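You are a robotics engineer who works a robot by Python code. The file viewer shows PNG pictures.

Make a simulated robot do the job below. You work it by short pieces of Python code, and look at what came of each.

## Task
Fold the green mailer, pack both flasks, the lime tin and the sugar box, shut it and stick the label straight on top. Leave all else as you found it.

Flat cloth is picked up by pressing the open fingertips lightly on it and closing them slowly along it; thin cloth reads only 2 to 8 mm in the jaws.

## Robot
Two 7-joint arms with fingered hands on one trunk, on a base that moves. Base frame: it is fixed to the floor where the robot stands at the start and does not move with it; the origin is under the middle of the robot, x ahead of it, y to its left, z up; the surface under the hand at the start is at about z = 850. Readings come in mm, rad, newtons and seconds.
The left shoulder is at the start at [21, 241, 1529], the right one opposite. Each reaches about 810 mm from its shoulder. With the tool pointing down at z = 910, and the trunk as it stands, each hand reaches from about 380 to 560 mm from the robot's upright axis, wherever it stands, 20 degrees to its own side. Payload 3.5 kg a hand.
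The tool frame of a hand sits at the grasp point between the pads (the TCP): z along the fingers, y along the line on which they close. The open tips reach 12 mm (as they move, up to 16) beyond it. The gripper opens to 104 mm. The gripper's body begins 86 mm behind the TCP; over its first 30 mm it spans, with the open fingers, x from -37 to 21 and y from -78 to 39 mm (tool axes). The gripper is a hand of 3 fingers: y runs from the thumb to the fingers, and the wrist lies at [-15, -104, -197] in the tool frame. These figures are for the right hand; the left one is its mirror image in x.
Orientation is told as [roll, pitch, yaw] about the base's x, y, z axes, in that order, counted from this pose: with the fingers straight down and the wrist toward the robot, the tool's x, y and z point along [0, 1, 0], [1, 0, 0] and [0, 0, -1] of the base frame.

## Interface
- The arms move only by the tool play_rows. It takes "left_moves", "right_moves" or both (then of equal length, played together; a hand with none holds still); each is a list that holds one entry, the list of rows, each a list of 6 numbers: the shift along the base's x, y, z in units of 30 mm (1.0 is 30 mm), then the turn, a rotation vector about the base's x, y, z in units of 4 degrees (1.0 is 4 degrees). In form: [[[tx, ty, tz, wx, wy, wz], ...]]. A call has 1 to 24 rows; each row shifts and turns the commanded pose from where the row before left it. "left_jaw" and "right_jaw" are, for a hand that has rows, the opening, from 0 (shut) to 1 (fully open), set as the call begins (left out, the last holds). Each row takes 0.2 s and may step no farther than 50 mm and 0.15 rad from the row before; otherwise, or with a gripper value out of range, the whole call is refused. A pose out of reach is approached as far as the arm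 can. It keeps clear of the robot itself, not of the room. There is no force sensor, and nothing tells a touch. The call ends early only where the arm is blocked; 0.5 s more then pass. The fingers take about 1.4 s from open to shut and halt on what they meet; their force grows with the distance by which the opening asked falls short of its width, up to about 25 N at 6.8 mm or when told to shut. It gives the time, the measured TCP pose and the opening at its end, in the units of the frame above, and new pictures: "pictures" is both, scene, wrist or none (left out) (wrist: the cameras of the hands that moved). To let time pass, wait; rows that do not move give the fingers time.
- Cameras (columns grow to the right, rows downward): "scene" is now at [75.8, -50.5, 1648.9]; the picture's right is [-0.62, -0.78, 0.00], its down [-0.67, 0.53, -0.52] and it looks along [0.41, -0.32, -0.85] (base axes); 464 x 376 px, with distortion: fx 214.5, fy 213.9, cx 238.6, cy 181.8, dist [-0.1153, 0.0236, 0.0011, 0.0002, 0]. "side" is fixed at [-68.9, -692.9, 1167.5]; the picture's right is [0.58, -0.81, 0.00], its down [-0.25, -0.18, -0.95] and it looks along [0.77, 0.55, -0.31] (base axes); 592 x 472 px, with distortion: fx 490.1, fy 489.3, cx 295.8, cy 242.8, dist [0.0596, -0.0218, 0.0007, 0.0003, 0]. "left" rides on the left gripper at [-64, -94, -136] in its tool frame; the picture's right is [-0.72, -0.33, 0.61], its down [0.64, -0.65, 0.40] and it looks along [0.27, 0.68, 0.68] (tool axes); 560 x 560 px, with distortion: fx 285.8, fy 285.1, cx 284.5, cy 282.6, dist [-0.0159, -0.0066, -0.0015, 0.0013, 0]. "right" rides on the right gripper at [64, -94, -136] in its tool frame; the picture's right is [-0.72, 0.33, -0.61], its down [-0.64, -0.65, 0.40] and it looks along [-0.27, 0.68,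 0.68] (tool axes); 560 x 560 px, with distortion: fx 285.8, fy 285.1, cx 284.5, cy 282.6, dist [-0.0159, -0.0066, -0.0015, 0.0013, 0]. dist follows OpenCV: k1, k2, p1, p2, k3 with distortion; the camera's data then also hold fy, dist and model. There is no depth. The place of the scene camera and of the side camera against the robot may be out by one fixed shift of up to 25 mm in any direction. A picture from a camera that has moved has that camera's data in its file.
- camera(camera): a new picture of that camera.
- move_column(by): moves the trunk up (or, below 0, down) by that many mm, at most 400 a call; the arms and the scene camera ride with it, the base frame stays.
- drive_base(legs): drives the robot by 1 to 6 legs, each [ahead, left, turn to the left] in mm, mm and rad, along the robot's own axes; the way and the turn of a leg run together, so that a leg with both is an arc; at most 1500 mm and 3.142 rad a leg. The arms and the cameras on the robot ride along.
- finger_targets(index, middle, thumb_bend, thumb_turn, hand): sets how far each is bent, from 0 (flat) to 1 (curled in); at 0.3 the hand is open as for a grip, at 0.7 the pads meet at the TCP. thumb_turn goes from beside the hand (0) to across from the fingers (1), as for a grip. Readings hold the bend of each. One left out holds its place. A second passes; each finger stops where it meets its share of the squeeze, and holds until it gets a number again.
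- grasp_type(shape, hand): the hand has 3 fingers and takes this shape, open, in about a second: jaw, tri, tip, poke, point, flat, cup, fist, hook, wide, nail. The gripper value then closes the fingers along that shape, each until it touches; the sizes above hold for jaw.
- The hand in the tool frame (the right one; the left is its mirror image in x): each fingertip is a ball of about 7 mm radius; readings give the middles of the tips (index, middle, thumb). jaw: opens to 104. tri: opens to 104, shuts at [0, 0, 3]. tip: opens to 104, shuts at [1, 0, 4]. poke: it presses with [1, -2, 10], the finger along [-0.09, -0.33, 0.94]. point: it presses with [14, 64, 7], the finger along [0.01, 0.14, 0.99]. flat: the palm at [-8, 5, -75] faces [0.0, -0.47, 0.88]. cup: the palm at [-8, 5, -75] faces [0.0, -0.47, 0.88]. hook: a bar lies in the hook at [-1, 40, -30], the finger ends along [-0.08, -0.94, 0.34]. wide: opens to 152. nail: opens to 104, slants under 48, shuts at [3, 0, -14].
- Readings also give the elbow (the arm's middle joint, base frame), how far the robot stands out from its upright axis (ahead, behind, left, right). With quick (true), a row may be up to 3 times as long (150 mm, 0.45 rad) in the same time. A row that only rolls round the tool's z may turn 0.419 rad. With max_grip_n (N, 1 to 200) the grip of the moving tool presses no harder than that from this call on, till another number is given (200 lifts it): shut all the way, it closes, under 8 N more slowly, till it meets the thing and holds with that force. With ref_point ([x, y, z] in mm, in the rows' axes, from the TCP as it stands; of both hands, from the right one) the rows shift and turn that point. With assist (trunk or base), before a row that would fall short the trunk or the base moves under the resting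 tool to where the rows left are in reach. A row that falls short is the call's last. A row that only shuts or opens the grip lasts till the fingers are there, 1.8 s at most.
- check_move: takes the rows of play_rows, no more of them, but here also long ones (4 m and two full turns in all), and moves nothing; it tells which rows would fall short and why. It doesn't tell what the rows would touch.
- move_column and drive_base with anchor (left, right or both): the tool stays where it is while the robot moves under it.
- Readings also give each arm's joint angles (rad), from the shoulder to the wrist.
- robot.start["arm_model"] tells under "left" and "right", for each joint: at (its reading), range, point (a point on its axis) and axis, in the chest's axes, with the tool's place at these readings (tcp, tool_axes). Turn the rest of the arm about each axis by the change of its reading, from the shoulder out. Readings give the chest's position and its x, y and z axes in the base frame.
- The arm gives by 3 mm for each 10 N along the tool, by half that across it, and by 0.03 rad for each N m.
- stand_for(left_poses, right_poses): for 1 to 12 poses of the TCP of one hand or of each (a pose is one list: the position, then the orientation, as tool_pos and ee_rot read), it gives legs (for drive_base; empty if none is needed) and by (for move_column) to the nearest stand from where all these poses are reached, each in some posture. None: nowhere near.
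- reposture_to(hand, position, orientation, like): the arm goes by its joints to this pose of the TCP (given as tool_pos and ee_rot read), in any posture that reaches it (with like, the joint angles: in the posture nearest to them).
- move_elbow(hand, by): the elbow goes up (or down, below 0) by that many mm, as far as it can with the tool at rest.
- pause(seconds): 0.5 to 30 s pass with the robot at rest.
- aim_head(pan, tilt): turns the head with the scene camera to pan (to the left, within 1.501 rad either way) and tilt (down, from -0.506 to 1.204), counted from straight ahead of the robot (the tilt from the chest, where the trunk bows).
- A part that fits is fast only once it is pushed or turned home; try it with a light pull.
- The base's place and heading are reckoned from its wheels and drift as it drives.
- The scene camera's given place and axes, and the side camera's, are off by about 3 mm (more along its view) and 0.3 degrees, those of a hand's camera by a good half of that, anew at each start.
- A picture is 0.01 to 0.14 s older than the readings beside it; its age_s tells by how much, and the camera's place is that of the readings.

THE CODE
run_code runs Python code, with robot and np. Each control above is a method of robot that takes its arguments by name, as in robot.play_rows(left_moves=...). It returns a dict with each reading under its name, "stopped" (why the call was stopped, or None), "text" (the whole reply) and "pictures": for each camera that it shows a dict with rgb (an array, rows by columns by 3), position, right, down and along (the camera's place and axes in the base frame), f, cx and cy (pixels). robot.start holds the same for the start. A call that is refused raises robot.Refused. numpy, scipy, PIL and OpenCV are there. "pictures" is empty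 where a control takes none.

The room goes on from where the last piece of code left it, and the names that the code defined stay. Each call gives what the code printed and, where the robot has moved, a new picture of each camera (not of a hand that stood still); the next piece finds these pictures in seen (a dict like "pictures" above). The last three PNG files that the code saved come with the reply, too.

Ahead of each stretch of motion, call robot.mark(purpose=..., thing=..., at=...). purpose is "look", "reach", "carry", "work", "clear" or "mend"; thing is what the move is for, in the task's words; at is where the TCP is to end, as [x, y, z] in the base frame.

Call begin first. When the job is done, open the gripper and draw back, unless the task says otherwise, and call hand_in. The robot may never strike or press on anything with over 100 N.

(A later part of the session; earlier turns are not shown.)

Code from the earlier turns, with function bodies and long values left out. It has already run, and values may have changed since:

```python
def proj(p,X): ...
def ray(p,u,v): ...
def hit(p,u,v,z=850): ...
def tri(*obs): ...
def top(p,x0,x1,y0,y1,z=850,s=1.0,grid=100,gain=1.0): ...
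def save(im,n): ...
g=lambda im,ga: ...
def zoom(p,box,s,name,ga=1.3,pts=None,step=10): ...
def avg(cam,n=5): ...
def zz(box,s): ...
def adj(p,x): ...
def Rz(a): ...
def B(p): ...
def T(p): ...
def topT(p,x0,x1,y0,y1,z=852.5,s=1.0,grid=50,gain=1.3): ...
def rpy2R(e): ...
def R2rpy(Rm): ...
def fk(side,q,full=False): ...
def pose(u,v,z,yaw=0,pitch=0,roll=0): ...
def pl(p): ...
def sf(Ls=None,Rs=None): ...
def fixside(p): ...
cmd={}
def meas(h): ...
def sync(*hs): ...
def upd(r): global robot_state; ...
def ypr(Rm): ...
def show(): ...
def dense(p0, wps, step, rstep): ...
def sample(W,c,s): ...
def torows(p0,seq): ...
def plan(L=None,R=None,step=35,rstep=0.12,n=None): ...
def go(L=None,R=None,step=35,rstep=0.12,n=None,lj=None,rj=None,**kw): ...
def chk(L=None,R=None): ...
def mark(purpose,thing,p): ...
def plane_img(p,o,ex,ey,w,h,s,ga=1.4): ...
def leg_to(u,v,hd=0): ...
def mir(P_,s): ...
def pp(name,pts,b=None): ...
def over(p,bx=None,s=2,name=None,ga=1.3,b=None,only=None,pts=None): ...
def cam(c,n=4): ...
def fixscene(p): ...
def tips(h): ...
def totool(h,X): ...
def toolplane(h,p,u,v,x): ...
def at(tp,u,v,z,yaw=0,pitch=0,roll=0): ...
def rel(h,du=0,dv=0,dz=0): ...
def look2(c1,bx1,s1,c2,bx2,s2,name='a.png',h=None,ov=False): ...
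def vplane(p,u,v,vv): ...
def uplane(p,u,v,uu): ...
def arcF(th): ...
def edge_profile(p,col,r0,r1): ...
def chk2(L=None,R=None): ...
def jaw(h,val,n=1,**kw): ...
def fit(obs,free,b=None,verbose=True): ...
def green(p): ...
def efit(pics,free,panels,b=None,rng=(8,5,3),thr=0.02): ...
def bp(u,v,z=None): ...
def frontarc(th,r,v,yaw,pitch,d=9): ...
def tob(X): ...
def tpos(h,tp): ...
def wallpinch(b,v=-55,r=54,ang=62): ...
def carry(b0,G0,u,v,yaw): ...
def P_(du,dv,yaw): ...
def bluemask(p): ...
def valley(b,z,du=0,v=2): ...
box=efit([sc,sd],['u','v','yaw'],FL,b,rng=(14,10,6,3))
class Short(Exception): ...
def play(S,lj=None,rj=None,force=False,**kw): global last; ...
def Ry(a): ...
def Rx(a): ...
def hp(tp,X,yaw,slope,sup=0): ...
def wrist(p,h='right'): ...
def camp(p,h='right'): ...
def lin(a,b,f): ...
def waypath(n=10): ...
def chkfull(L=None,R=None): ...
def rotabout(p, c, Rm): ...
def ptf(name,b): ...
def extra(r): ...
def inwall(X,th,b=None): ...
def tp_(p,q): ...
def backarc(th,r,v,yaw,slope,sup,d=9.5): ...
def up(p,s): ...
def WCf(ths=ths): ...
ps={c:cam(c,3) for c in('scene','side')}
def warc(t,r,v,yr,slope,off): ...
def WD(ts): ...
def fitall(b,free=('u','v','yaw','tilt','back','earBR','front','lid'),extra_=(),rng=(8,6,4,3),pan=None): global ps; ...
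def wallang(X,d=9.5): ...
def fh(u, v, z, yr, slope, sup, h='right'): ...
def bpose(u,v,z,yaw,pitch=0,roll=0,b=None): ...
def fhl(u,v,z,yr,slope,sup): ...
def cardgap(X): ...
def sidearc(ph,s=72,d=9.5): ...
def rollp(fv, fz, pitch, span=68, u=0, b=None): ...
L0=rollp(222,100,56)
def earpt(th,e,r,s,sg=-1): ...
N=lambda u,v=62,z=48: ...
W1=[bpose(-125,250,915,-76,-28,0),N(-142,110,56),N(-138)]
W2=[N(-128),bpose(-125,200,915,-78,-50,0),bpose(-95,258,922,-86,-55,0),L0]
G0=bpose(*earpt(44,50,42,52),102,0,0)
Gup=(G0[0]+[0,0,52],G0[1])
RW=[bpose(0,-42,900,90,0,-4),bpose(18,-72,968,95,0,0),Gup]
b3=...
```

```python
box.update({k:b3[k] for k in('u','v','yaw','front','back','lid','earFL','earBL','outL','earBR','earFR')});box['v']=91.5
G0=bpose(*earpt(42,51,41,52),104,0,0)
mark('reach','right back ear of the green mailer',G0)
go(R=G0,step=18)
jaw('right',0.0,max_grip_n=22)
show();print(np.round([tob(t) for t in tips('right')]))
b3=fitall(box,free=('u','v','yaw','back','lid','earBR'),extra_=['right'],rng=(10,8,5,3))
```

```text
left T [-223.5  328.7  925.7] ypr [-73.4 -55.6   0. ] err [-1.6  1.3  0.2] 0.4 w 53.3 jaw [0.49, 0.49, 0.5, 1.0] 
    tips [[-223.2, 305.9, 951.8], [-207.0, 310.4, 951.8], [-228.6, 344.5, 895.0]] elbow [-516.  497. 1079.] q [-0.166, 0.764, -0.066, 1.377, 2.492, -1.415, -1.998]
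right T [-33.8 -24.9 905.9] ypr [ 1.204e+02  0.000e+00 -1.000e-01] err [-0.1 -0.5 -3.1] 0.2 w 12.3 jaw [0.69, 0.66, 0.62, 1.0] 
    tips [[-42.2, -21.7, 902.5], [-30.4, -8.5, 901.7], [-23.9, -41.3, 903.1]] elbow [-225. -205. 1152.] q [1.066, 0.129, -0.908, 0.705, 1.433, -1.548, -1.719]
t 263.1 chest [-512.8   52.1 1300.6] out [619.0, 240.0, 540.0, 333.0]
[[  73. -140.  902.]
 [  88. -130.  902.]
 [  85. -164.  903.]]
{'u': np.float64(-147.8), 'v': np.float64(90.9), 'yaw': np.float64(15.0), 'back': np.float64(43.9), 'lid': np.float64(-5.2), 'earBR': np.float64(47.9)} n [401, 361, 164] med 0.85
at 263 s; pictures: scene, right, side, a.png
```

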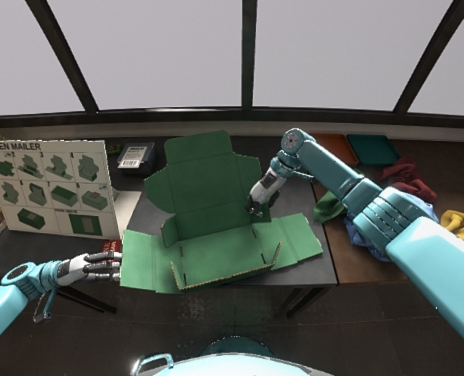

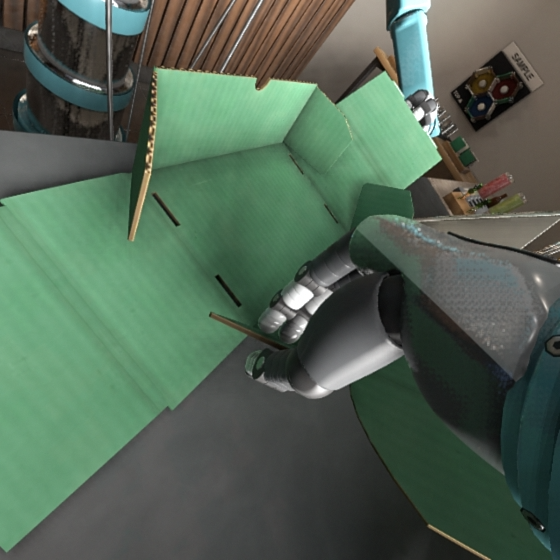

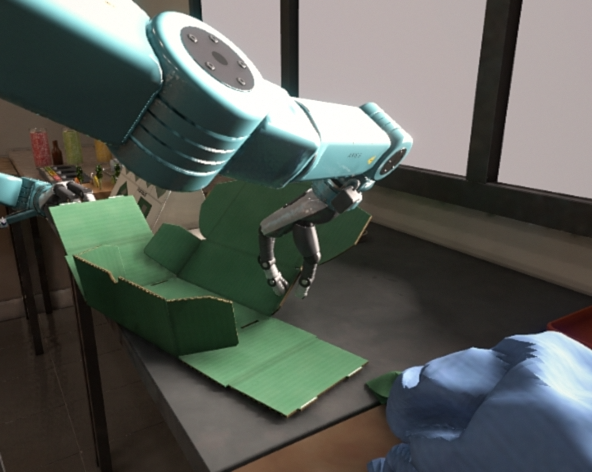

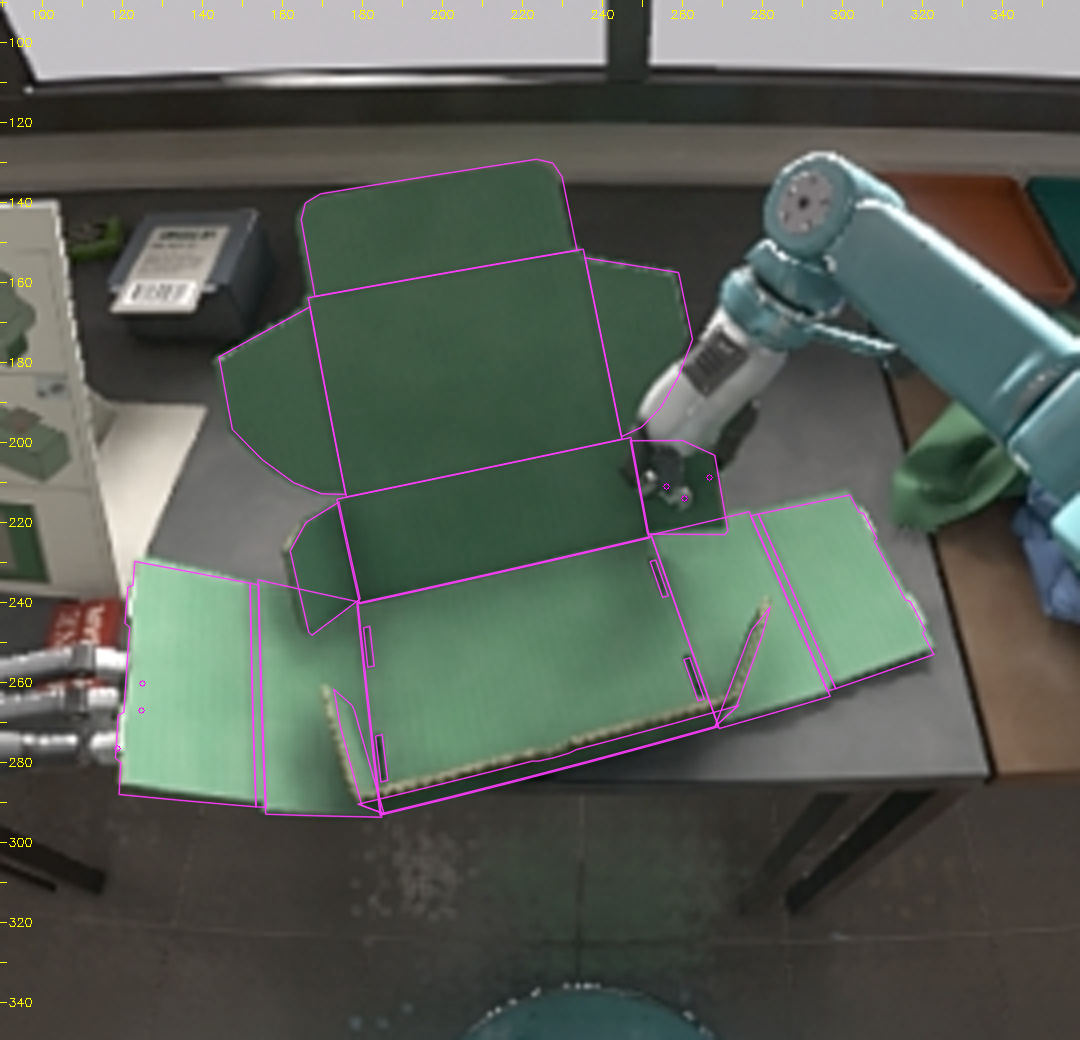

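```python
box.update(u=-150,v=91.5,yaw=15.8)
EA=[bpose(*earpt(t,e,r,51),y,0,ro) for t,e,r,y,ro in((52,55,40,104,-4),(62,61,39,103,-9),(72,67,38,103,-14))]
mark('work','back wall of the green mailer',bpose(*earpt(90,78,33,51),102,0,-22))
go(R=EA,step=8,rstep=0.06)
show();print(np.round([tob(t) for t in tips('right')]))
b3=fitall({**box,'back':70,'earBR':67,'earBL':70},free=('u','v','yaw','back','lid','earBR','front','outL','earBL'),extra_=['right'],rng=(12,8,5,3))
over(ps['right'],(0,0,560,560),2,'b.png',ga=1.8,b=b3,pts=tips('right'));None
```

```text
left T [-223.7  328.7  925.8] ypr [-73.4 -55.6   0. ] err [-1.8  1.3  0.3] 0.4 w 53.3 jaw [0.49, 0.49, 0.5, 1.0] 
    tips [[-223.4, 305.9, 951.9], [-207.2, 310.4, 951.9], [-228.9, 344.5, 895.1]] elbow [-516.  497. 1079.] q [-0.166, 0.764, -0.066, 1.375, 2.492, -1.417, -1.998]
right T [-71.1 -23.7 900.4] ypr [ 1.187e+02  1.000e-01 -1.440e+01] err [ 0.8 -0.1 -1.7] 0.4 w 4.0 jaw [0.71, 0.71, 0.66, 1.0] 
    tips [[-76.5, -24.7, 896.0], [-63.9, -14.0, 901.8], [-66.0, -31.6, 900.0]] elbow [-287. -283. 1098.] q [0.785, 0.396, -0.846, 1.365, 1.381, -1.342, -1.56]
t 264.6 chest [-513.    52.1 1300.6] out [534.0, 240.0, 540.0, 415.0]
[[  39. -132.  896.]
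 [  54. -125.  902.]
 [  47. -141.  900.]]
{'u': np.float64(-150.3), 'v': np.float64(87.8), 'yaw': np.float64(15.4), 'back': np.float64(72.4), 'lid': np.float64(-2.7), 'earBR': np.float64(66.5), 'front': np.float64(79.4), 'outL': np.float64(49.5), 'earBL': np.float64(71.6)} n [384, 187, 216] med 0.81
at 265 s; pictures: scene, right, side, a.png, b.png
```

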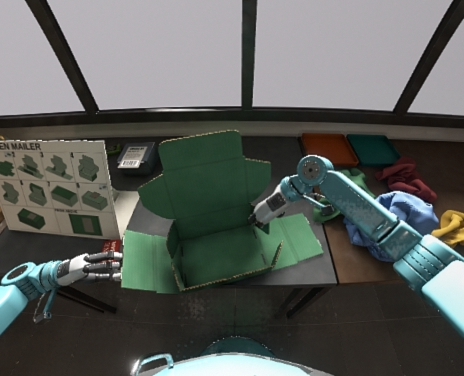

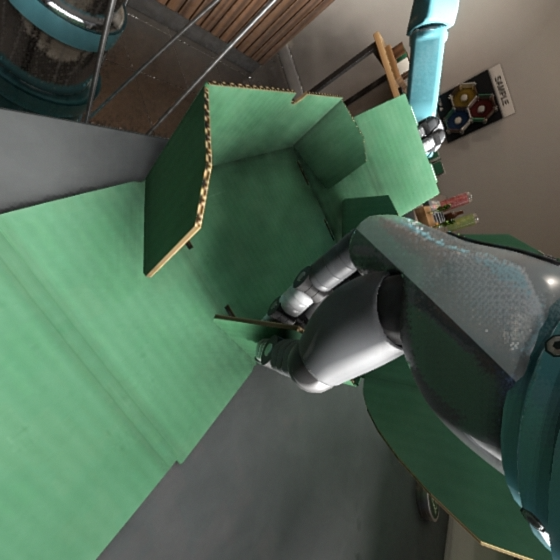

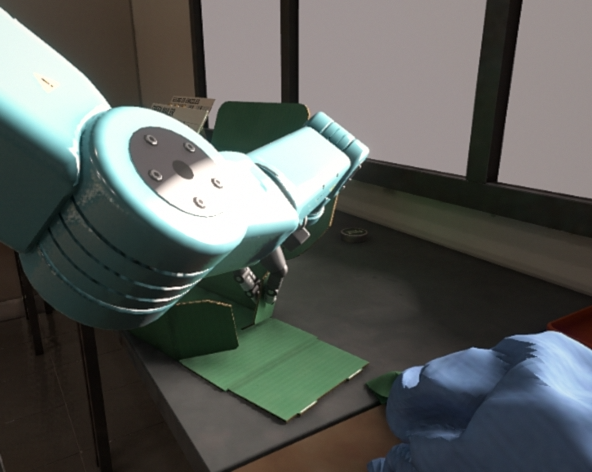

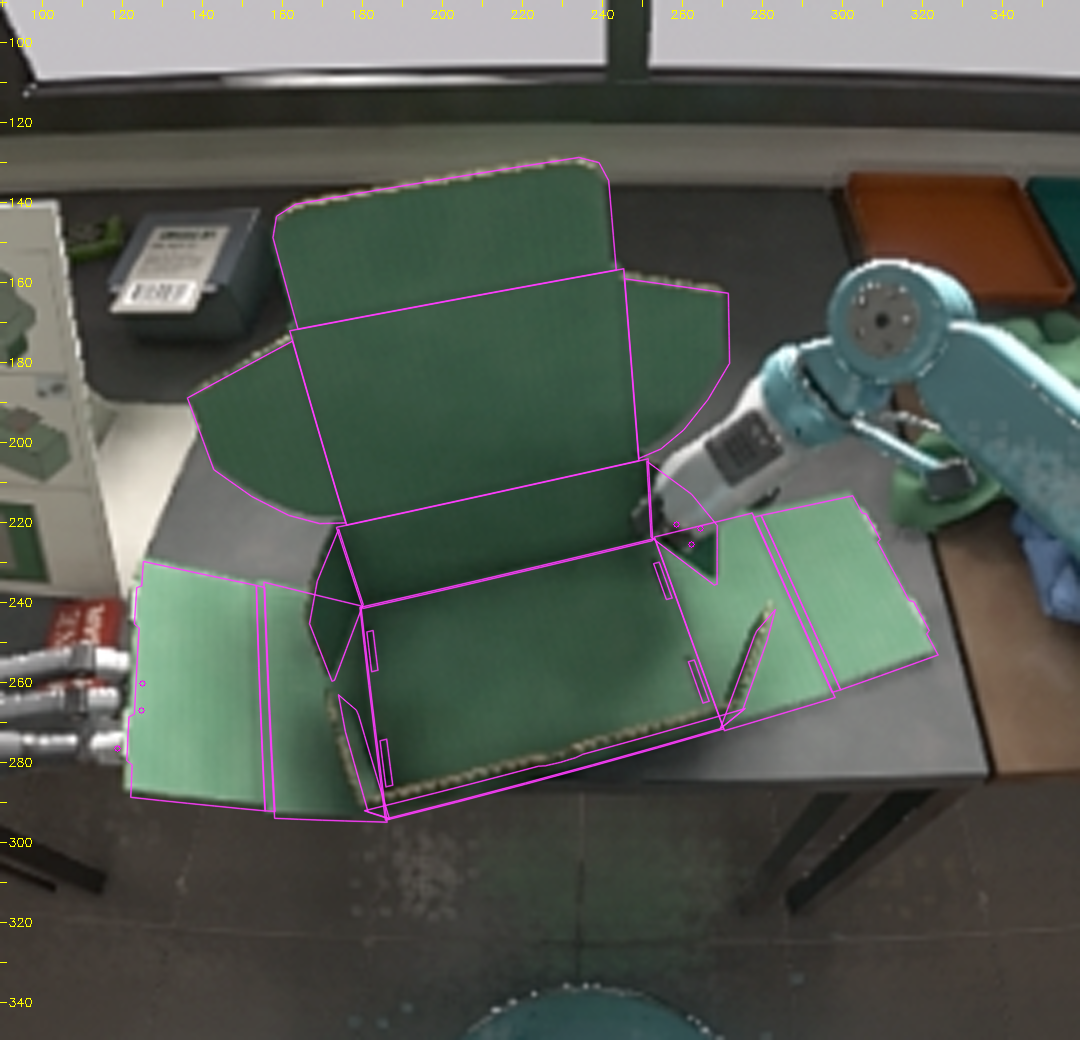

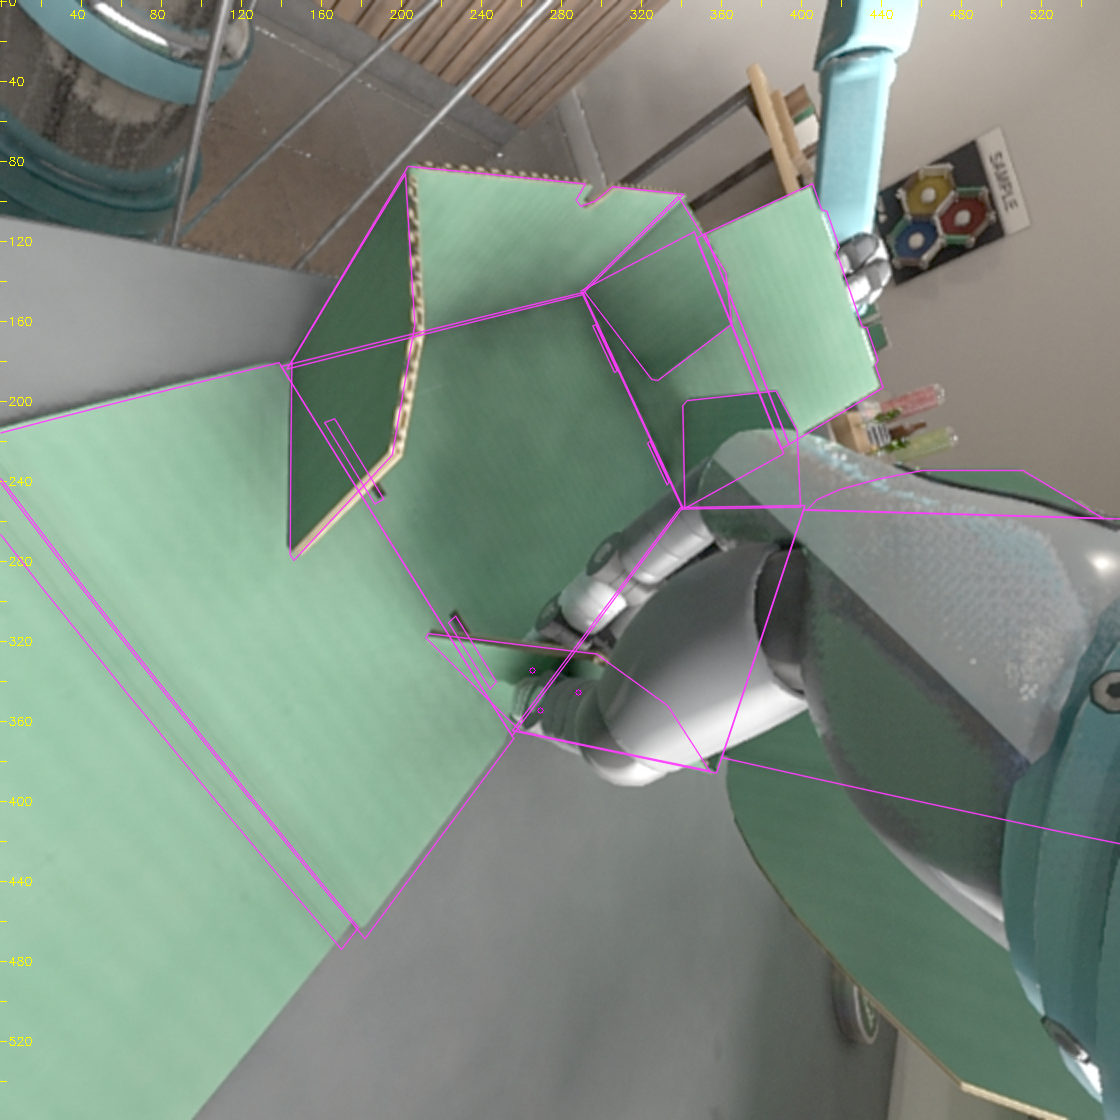

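```python
box.update(u=-150.3,v=89,yaw=15.4)
EA=[bpose(*earpt(t,e,r,47.5),y,0,ro) for t,e,r,y,ro in((81,73,36.5,102.5,-18),(90,78,35,102,-22),(90,78,30,102,-22))]
LA=[rollp(200,104,56),rollp(178,115,57),rollp(162,122,58)]
go(L=LA,R=EA,step=10,rstep=0.06)
show();print(np.round([tob(t) for t in tips('right')]),np.round([tob(t) for t in tips('left')]))
b3=fitall({**box,'back':90,'earBR':78,'earBL':86,'earFL':86,'outL':68,'inL':6,'lid':-2},free=('u','v','yaw','back','lid','earBR','front','outL','inL','earBL'),extra_=['right'],rng=(10,8,5,3))
over(ps['right'],(0,0,560,560),2,'b.png',ga=1.8,b=b3,pts=tips('left'));None
```

```text
left T [-201.1  265.   947.2] ypr [-74.4 -57.6  -0.3] err [-0.2 -0.3  0.4] 0.4 w 54.2 jaw [0.49, 0.49, 0.49, 1.0] 
    tips [[-201.4, 243.0, 974.1], [-183.6, 247.3, 973.2], [-205.7, 279.8, 916.0]] elbow [-506.  482. 1065.] q [-0.106, 0.703, -0.138, 1.531, 2.442, -1.265, -1.901]
right T [-88.4 -20.9 885.9] ypr [ 1.17e+02 -1.00e-01 -2.29e+01] err [ 0.4 -0.5  4.4] 1.0 w 4.7 jaw [0.71, 0.71, 0.66, 1.0] 
    tips [[-93.4, -21.9, 880.1], [-81.2, -11.8, 888.8], [-83.9, -28.8, 885.3]] elbow [-320. -306. 1073.] q [0.641, 0.476, -0.82, 1.541, 1.321, -1.176, -1.585]
t 267.3 chest [-513.    53.1 1300.8] out [487.0, 240.0, 503.0, 437.0]
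[[  25. -122.  880.]
 [  40. -116.  889.]
 [  33. -131.  885.]] [[ -8. 162. 974.]
 [ 10. 162. 973.]
 [ -3. 199. 916.]]
{'u': np.float64(-149.2), 'v': np.float64(89.9), 'yaw': np.float64(15.5), 'back': np.float64(89.0), 'lid': np.float64(3.4), 'earBR': np.float64(74.5), 'front': np.float64(78.5), 'outL': np.float64(93.6), 'inL': np.float64(-44.1), 'earBL': np.float64(92.4)} n [449, 123, 198] med 0.79
at 267 s; pictures: scene, right, left, side, a.png, b.png
```

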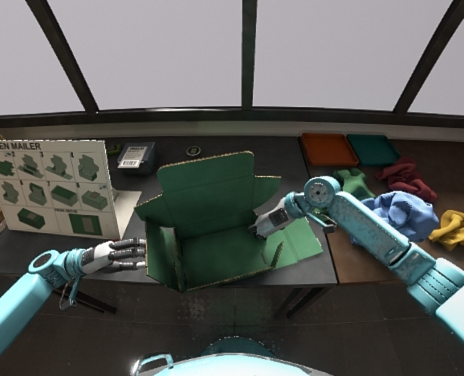

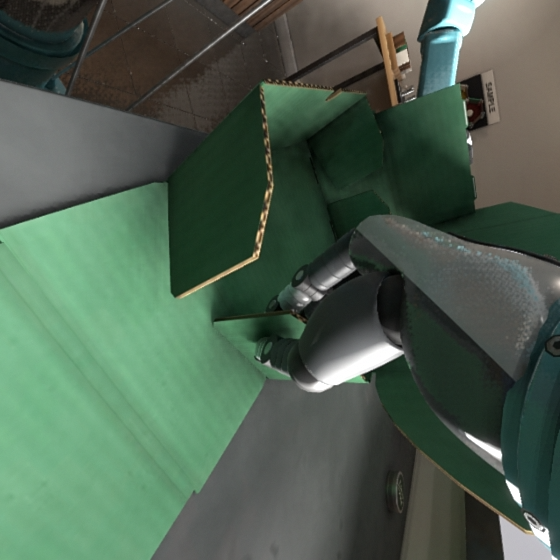

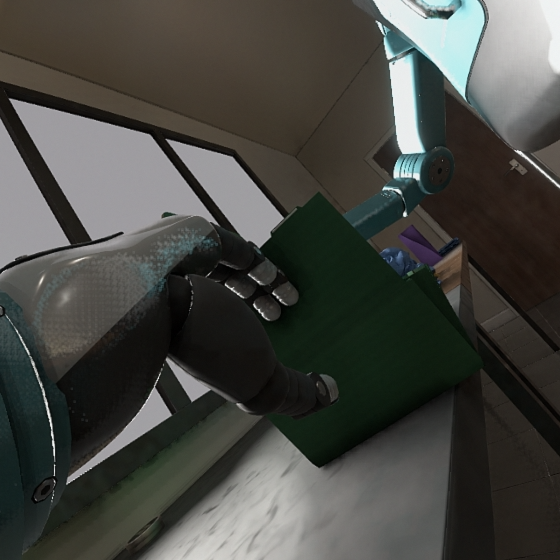

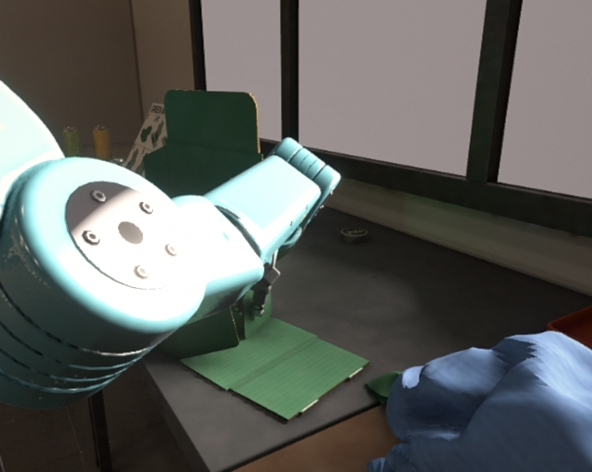

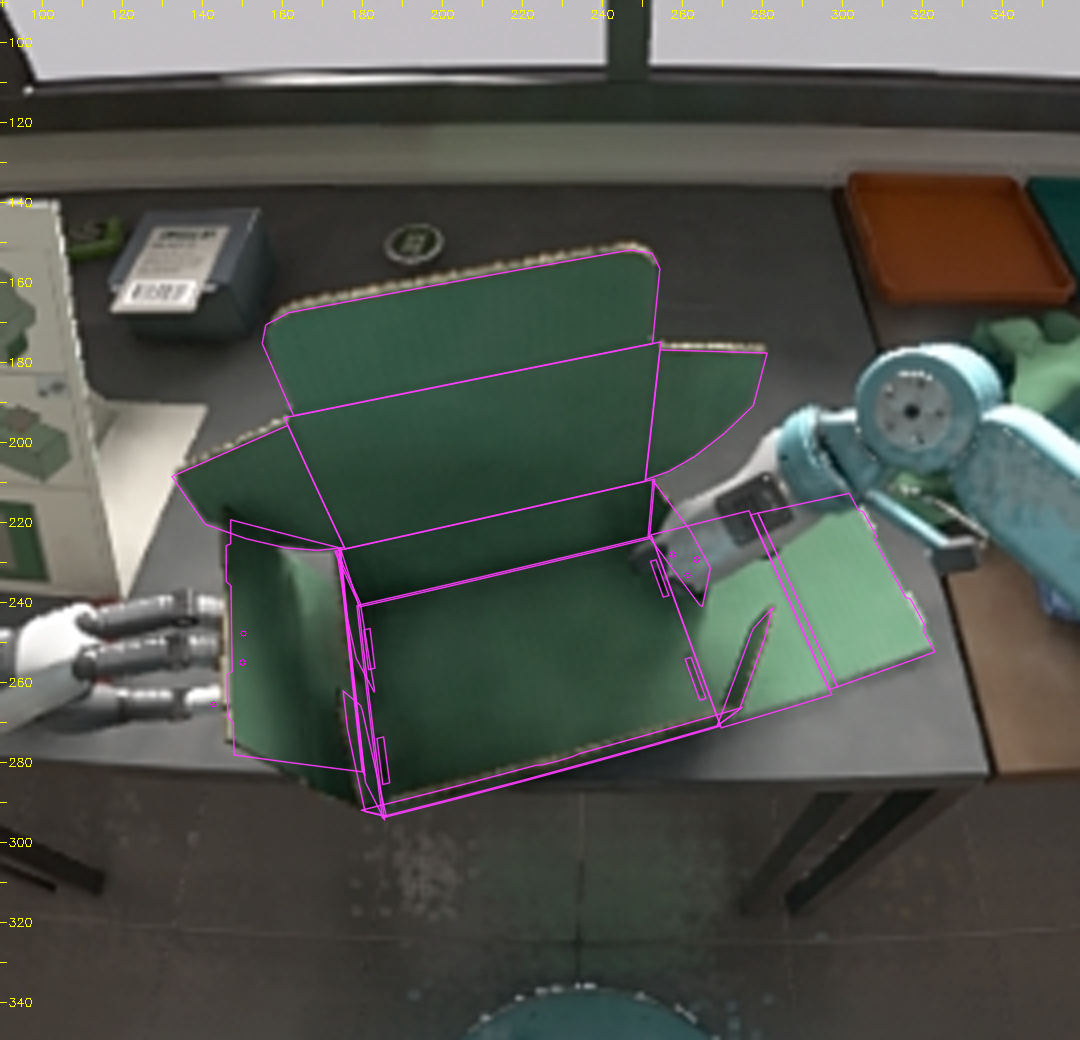

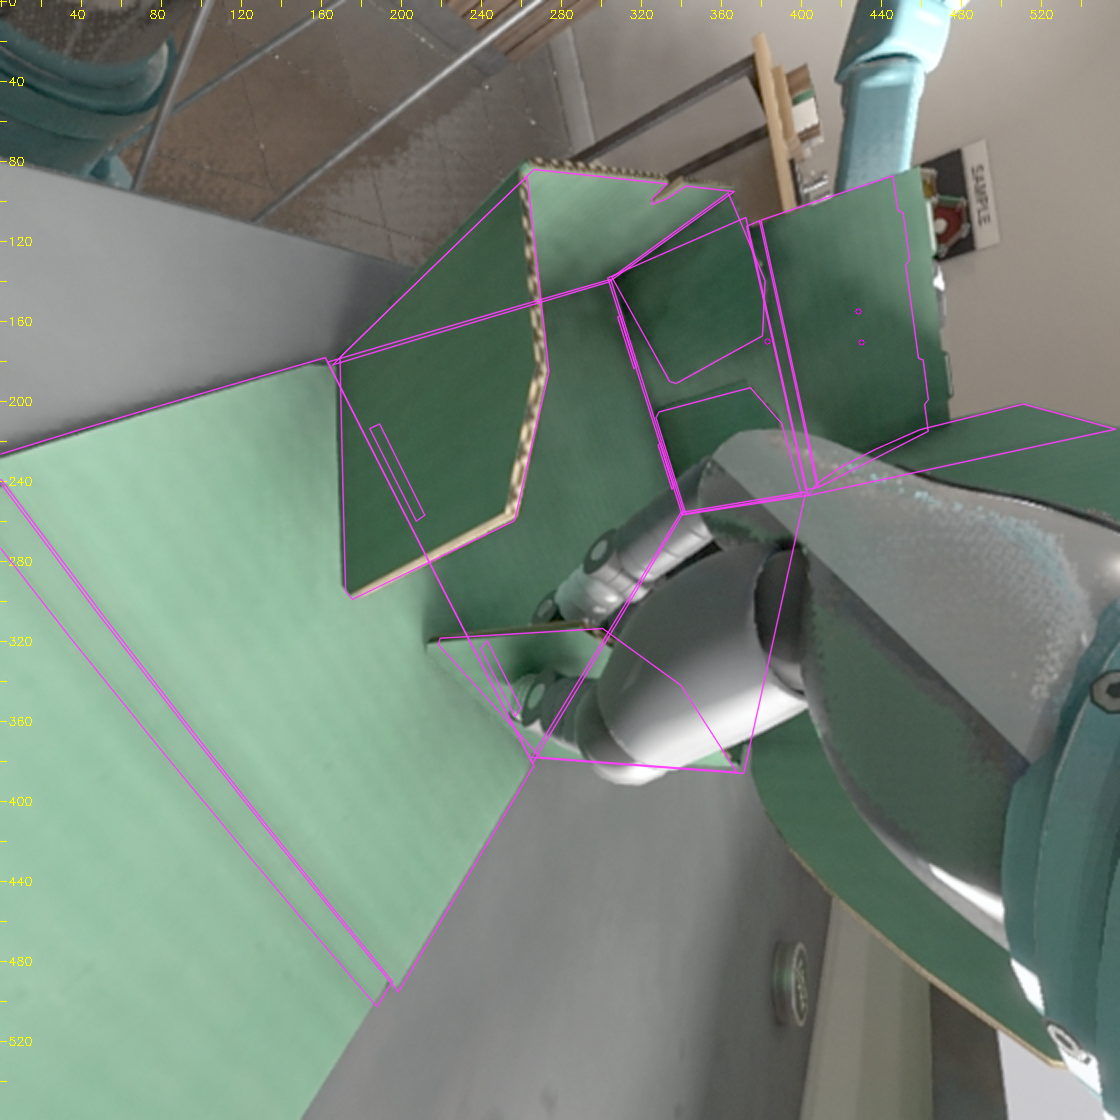

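```python
box.update(u=-149.6,v=90,yaw=15.4,back=90,lid=2,front=79,earBR=75)
def Fa(a,rho=48,d=11.5,C=(111,82)):
    a=np.radians(a);return C[0]-rho*np.sin(a)+d*np.cos(a),C[1]+rho*np.cos(a)+d*np.sin(a)
LA=[rollp(138,128,58),rollp(116,131,58)]+[rollp(*Fa(a),P) for a,P in((25,58),(42,53),(60,43),(75,33),(90,24))]
mark('work','left inner wall of the green mailer',LA[-1])
go(L=LA,step=11,rstep=0.08)
show();print(np.round([tob(t) for t in tips('left')]))
b3=fitall({**box,'earBL':90,'earFL':92,'outL':90,'rollL':44,'inL':44},free=('u','v','yaw','back','front','outL','inL'),extra_=['right','left'],rng=(8,5,3))
over(ps['right'],(200,0,560,360),3,'b.png',ga=2.0,b=b3,pts=tips('left'));None
```

```text
left T [-176.6  181.4  934.1] ypr [-74.8 -24.2   0.4] err [ 0.3 -0.3 -0.7] 0.4 w 54.3 jaw [0.5, 0.48, 0.49, 1.0] 
    tips [[-174.1, 148.5, 944.9], [-157.4, 151.3, 944.1], [-184.9, 210.5, 916.6]] elbow [-433.  521. 1109.] q [0.267, 0.909, -0.667, 1.969, 1.658, -0.707, -1.014]
right T [-88.  -20.6 886.4] ypr [ 1.17e+02 -1.00e-01 -2.27e+01] err [ 0.8 -0.1  4.9] 0.9 w 3.3 jaw [0.71, 0.71, 0.66, 1.0] 
    tips [[-93.1, -21.6, 880.6], [-80.1, -12.1, 888.9], [-83.5, -28.5, 885.8]] elbow [-320. -306. 1075.] q [0.642, 0.473, -0.82, 1.538, 1.321, -1.178, -1.587]
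t 270.4 chest [-512.9   53.9 1300.5] out [487.0, 240.0, 545.0, 437.0]
[[ -8.  63. 945.]
 [  9.  61. 944.]
 [ -2. 126. 917.]]
{'u': np.float64(-151.0), 'v': np.float64(90.9), 'yaw': np.float64(15.7), 'back': np.float64(88.9), 'front': np.float64(78.6), 'outL': np.float64(90.2), 'inL': np.float64(46.2)} n [395, 106, 240, 269] med 0.95
at 270 s; pictures: scene, left, side, a.png, b.png
```

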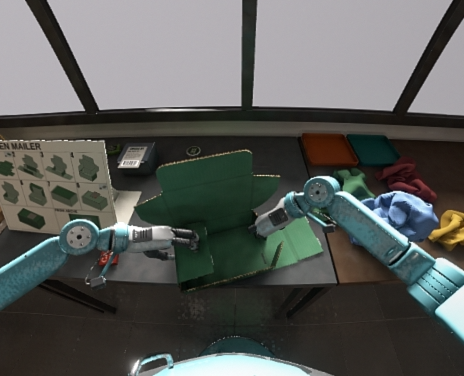

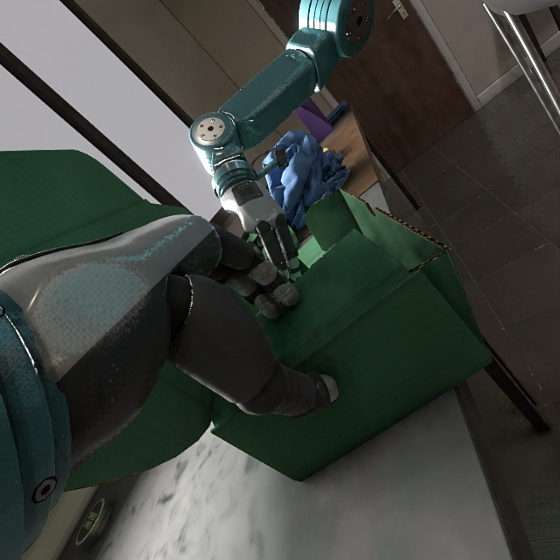

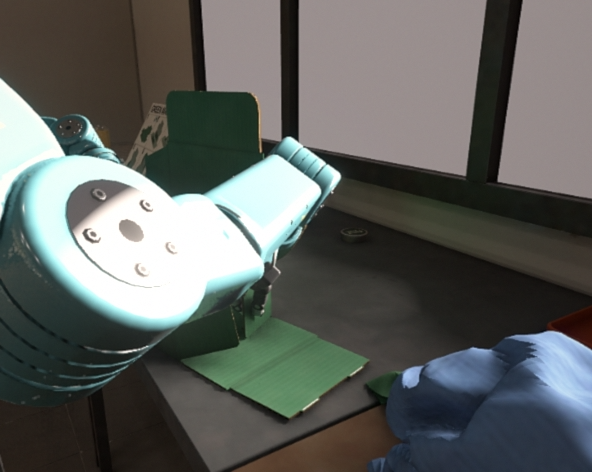

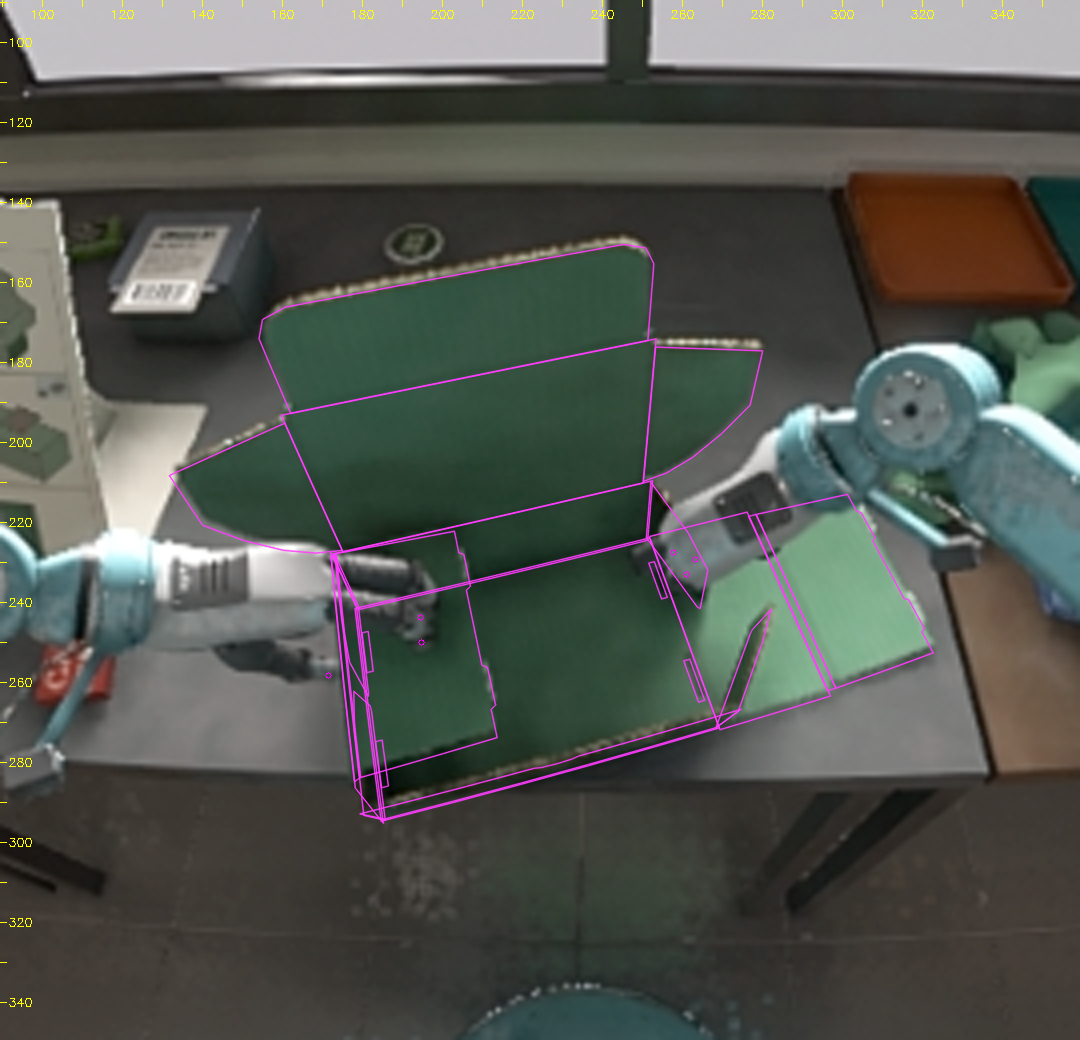

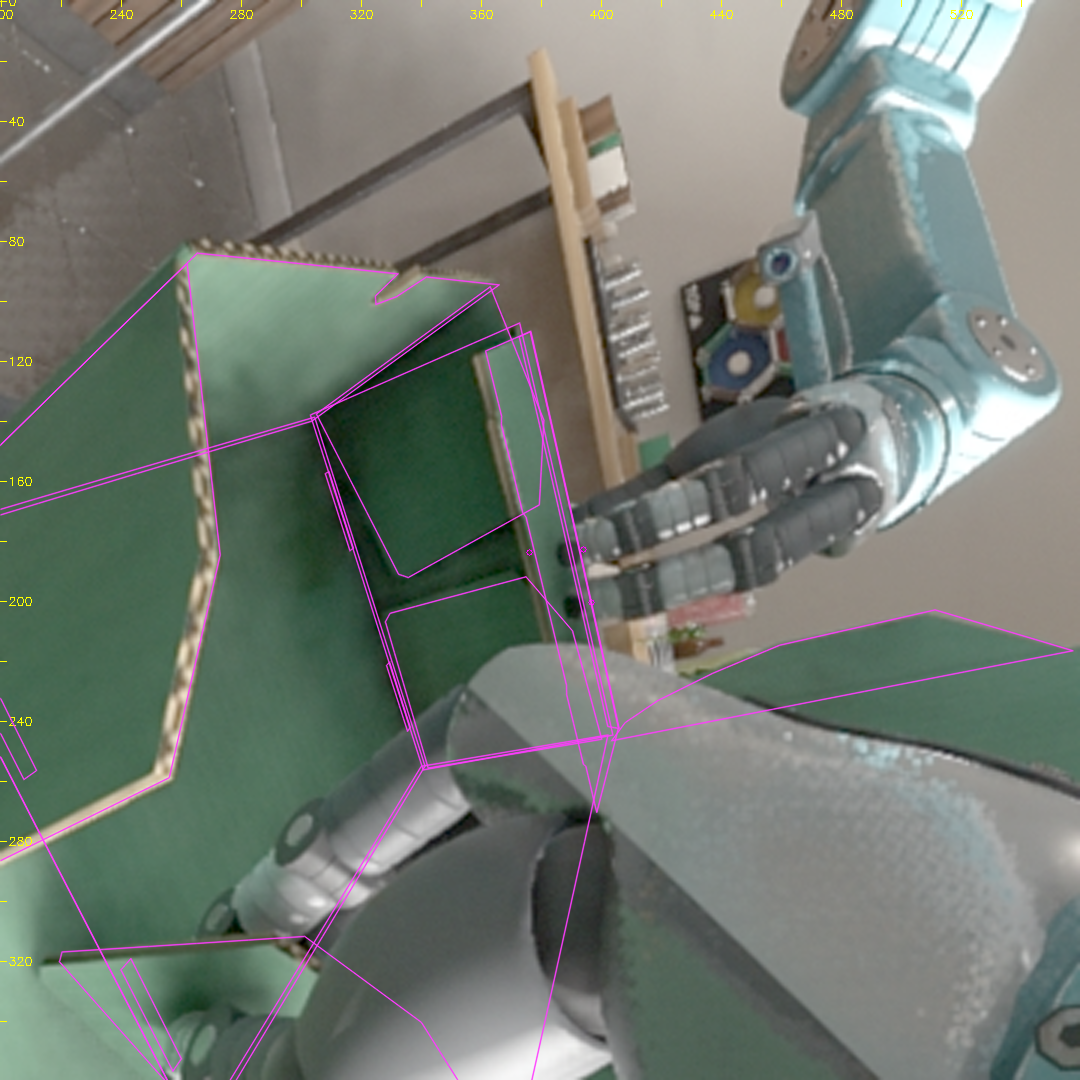

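```python
box.update(u=-150.3,v=90.5,yaw=15.5)
def rollq(a,P,j,rho=48): return rollp(*Fa(a,rho),P,14+104*j)
go(L=[rollq(105,19,0.49),rollq(120,12,0.47)],step=9,rstep=0.06,lj=0.47,max_grip_n=20)
go(L=[rollq(135,6,0.41)],step=7,rstep=0.05,lj=0.41)
go(L=[rollq(150,2,0.33)],step=7,rstep=0.05,lj=0.33)
show();print(np.round([tob(t) for t in tips('left')]))
b3=fitall({**box,'earBL':90,'earFL':92,'outL':90,'rollL':72,'inL':76},free=('u','v','yaw','back','front','outL','inL','rollL'),extra_=['right','left'],rng=(8,5,3))
over(ps['right'],(200,0,560,360),3,'b.png',ga=2.0,b=b3,pts=tips('left'));None
```

```text
left T [-174.9  180.6  915.6] ypr [-74.4  -4.5   0.9] err [ 4.4 -7.  14.8] 2.6 w 47.2 jaw [0.52, 0.51, 0.53, 1.0] 
    tips [[-172.6, 148.4, 914.4], [-155.8, 152.5, 915.9], [-183.5, 208.8, 910.4]] elbow [-390.  500. 1108.] q [0.473, 0.829, -0.833, 2.025, 1.168, -0.974, -0.51]
right T [-88.2 -20.9 886.4] ypr [ 1.17e+02  1.00e-01 -2.31e+01] err [ 0.6 -0.4  4.9] 1.2 w 3.4 jaw [0.71, 0.71, 0.66, 1.0] 
    tips [[-92.8, -21.7, 881.9], [-80.3, -12.4, 889.0], [-82.3, -29.2, 885.4]] elbow [-323. -306. 1077.] q [0.642, 0.471, -0.82, 1.532, 1.321, -1.176, -1.588]
t 273.4 chest [-513.7   52.2 1300.6] out [487.0, 240.0, 523.0, 437.0]
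[[ -6.  62. 914.]
 [ 11.  61. 916.]
 [ -0. 123. 910.]]
{'u': np.float64(-150.0), 'v': np.float64(92.1), 'yaw': np.float64(15.6), 'back': np.float64(89.1), 'front': np.float64(78.8), 'outL': np.float64(90.6), 'inL': np.float64(317.8), 'rollL': np.float64(-190.4)} n [388, 107, 183, 219] med 0.76
at 273 s; pictures: scene, left, side, a.png, b.png
```

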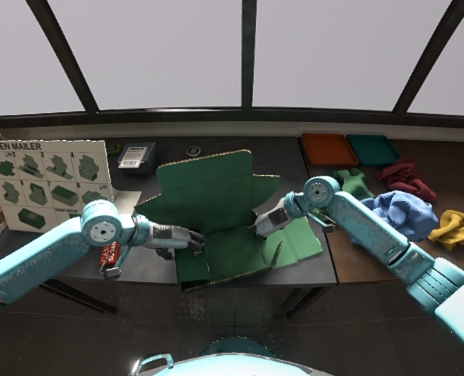

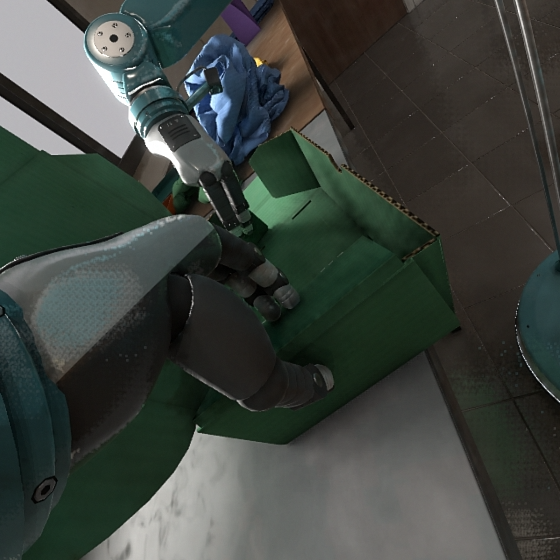

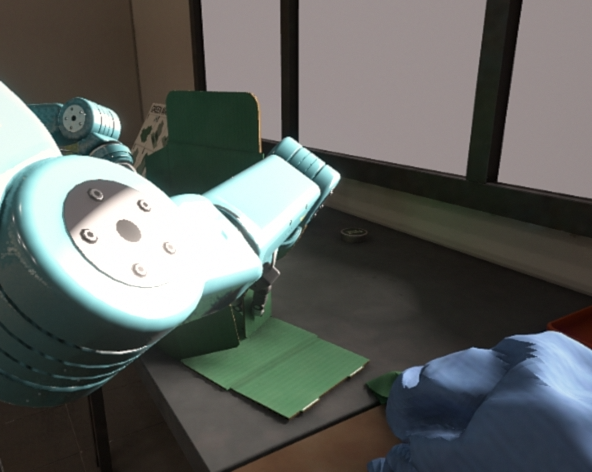

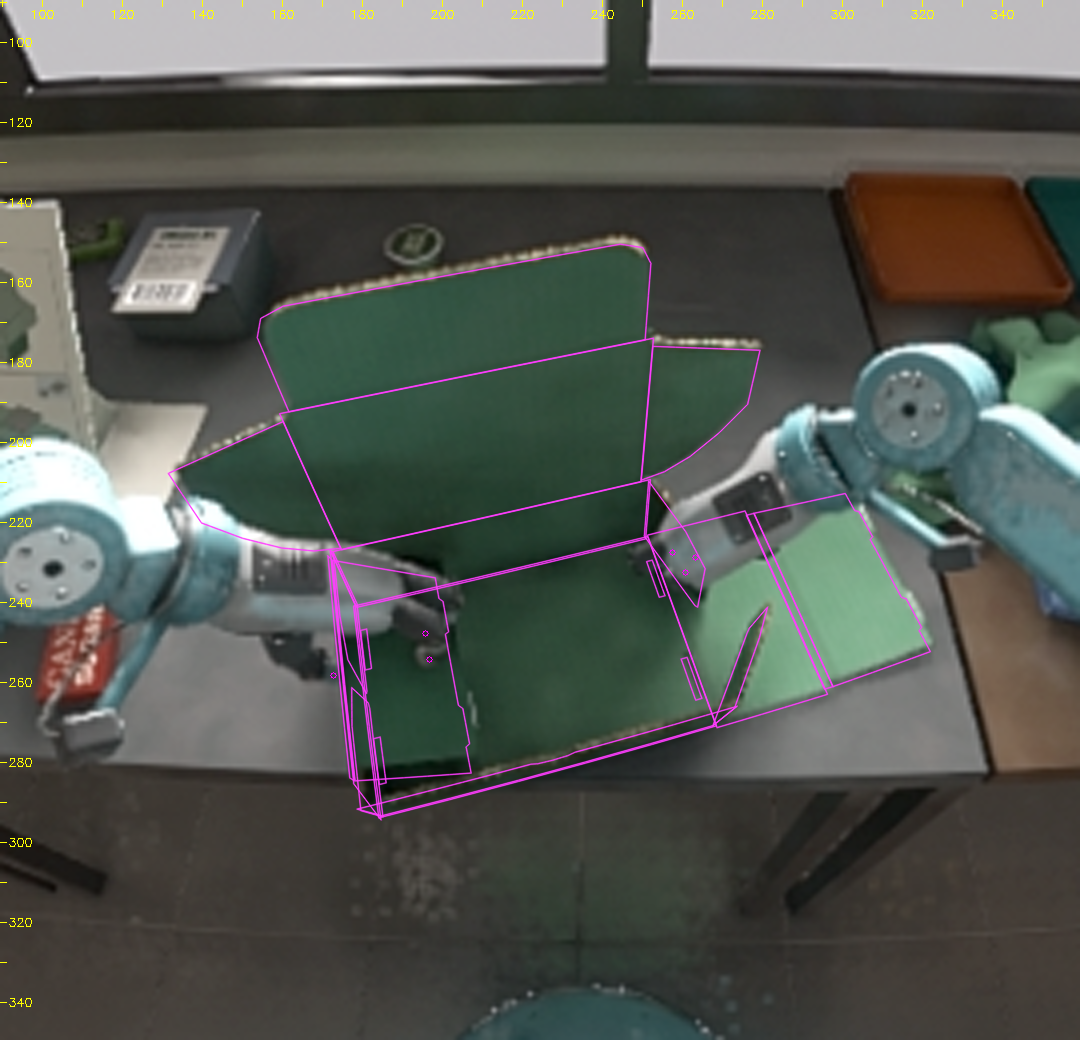

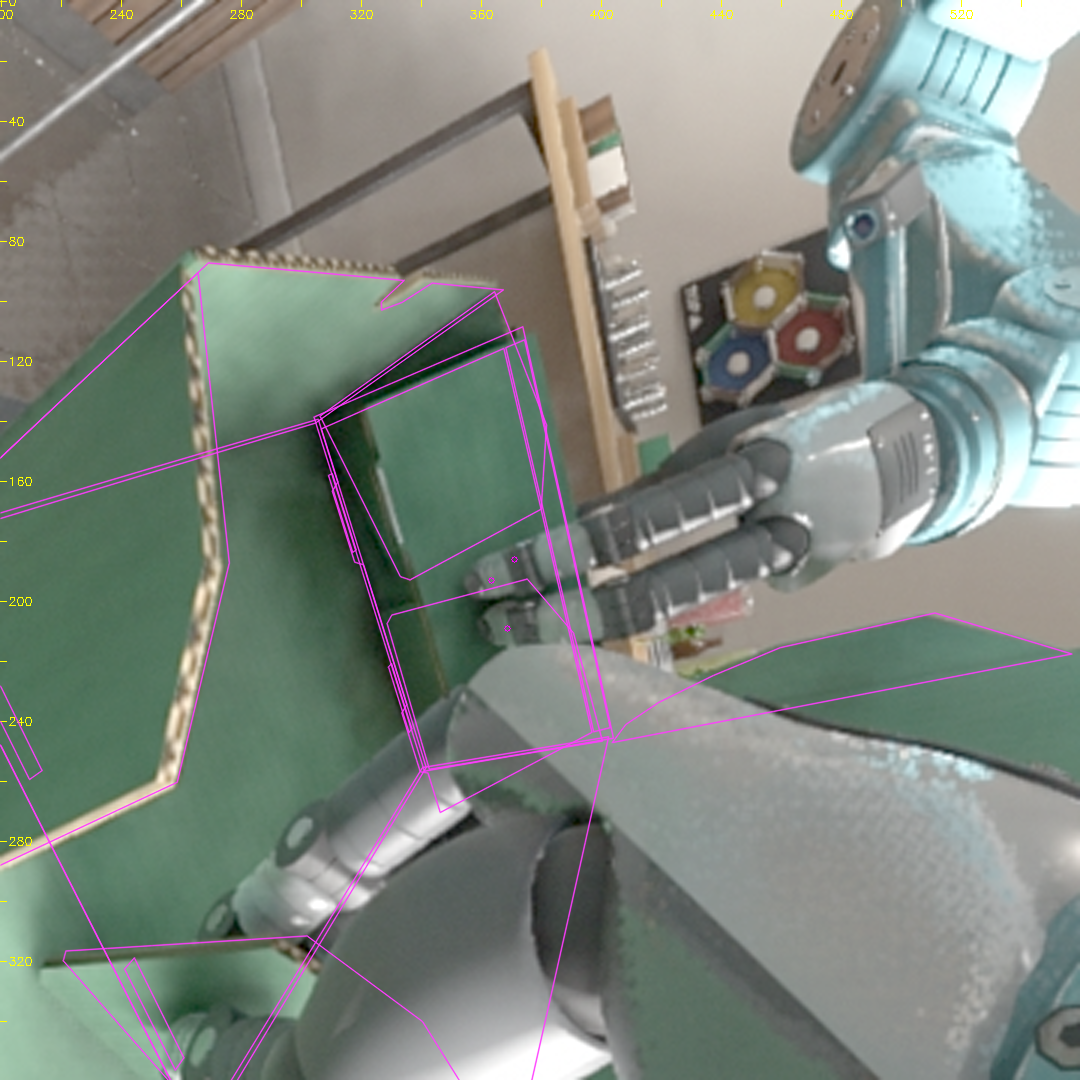

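```python
mark('mend','front and back wall of the green mailer',bpose(0,-87,890,0,0,58))
go(L=rollq(126,8,0.46),step=8,lj=0.46)
show()
C0=bpose(0,-178,851.5+46,0,0,58)
up=(cmd['right'][0]-cmd['right'][1][:,2]*62,cmd['right'][1])
W=[up,bpose(0,-170,965,65,0,5),bpose(-5,-190,935,20,0,42),C0]
print(chkfull(R=W+[bpose(0,-87,890,0,0,58)]))
S=plan(R=W,step=25,rstep=0.12)['right']
for p in S[::2]: print(np.round(wrist(p)),np.round(camp(p,'right')),np.round(tob(tp_(p,[-11,40,4]))),np.round(tob(tp_(p,[0,-40,4]))))
```

```text
left T [-175.6  180.4  917.1] ypr [-74.6  -8.4   0.2] err [ 2.5 -2.7  2.9] 0.4 w 49.7 jaw [0.51, 0.5, 0.52, 1.0] 
    tips [[-172.7, 147.9, 918.7], [-156.1, 151.5, 918.1], [-183.7, 211.3, 909.3]] elbow [-397.  510. 1106.] q [0.436, 0.857, -0.806, 2.012, 1.257, -0.902, -0.595]
right T [-88.  -20.9 886.3] ypr [117.    0.  -22.7] err [ 0.8 -0.4  4.8] 0.8 w 3.4 jaw [0.71, 0.71, 0.66, 1.0] 
    tips [[-92.6, -21.7, 881.8], [-80.1, -12.4, 888.8], [-82.1, -29.2, 885.3]] elbow [-321. -306. 1075.] q [0.642, 0.473, -0.82, 1.538, 1.321, -1.178, -1.585]
t 274.2 chest [-512.4   51.  1300.1] out [487.0, 240.0, 531.0, 437.0]
every row is in reach
[-102. -145. 1092.] [-151. -159. 1006.] [ 24. -84. 904.] [  31. -164.  900.]
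[-114. -153. 1130.] [-166. -165. 1045.] [ 11. -89. 941.] [  15. -170.  936.]
[-107. -160. 1140.] [-172. -164. 1064.] [  17. -103.  948.] [   5. -183.  943.]
[-100. -169. 1150.] [-175. -161. 1083.] [  22. -118.  954.] [  -5. -194.  950.]
[ -92. -179. 1158.] [-173. -158. 1102.] [  26. -135.  959.] [ -15. -204.  959.]
[ -87. -199. 1146.] [-169. -161. 1102.] [  29. -145.  955.] [ -23. -207.  954.]
[ -86. -222. 1126.] [-165. -167. 1096.] [  32. -155.  948.] [ -30. -206.  946.]
[ -90. -243. 1105.] [-161. -173. 1090.] [  34. -165.  939.] [ -36. -205.  940.]
[ -99. -261. 1083.] [-157. -180. 1083.] [  35. -176.  930.] [ -41. -203.  935.]
[-116. -275. 1053.] [-159. -185. 1067.] [  36. -181.  916.] [ -43. -195.  924.]
[-142. -279. 1010.] [-167. -185. 1038.] [  39. -181.  896.] [ -41. -181.  904.]
at 274 s; pictures: scene, left, side
```

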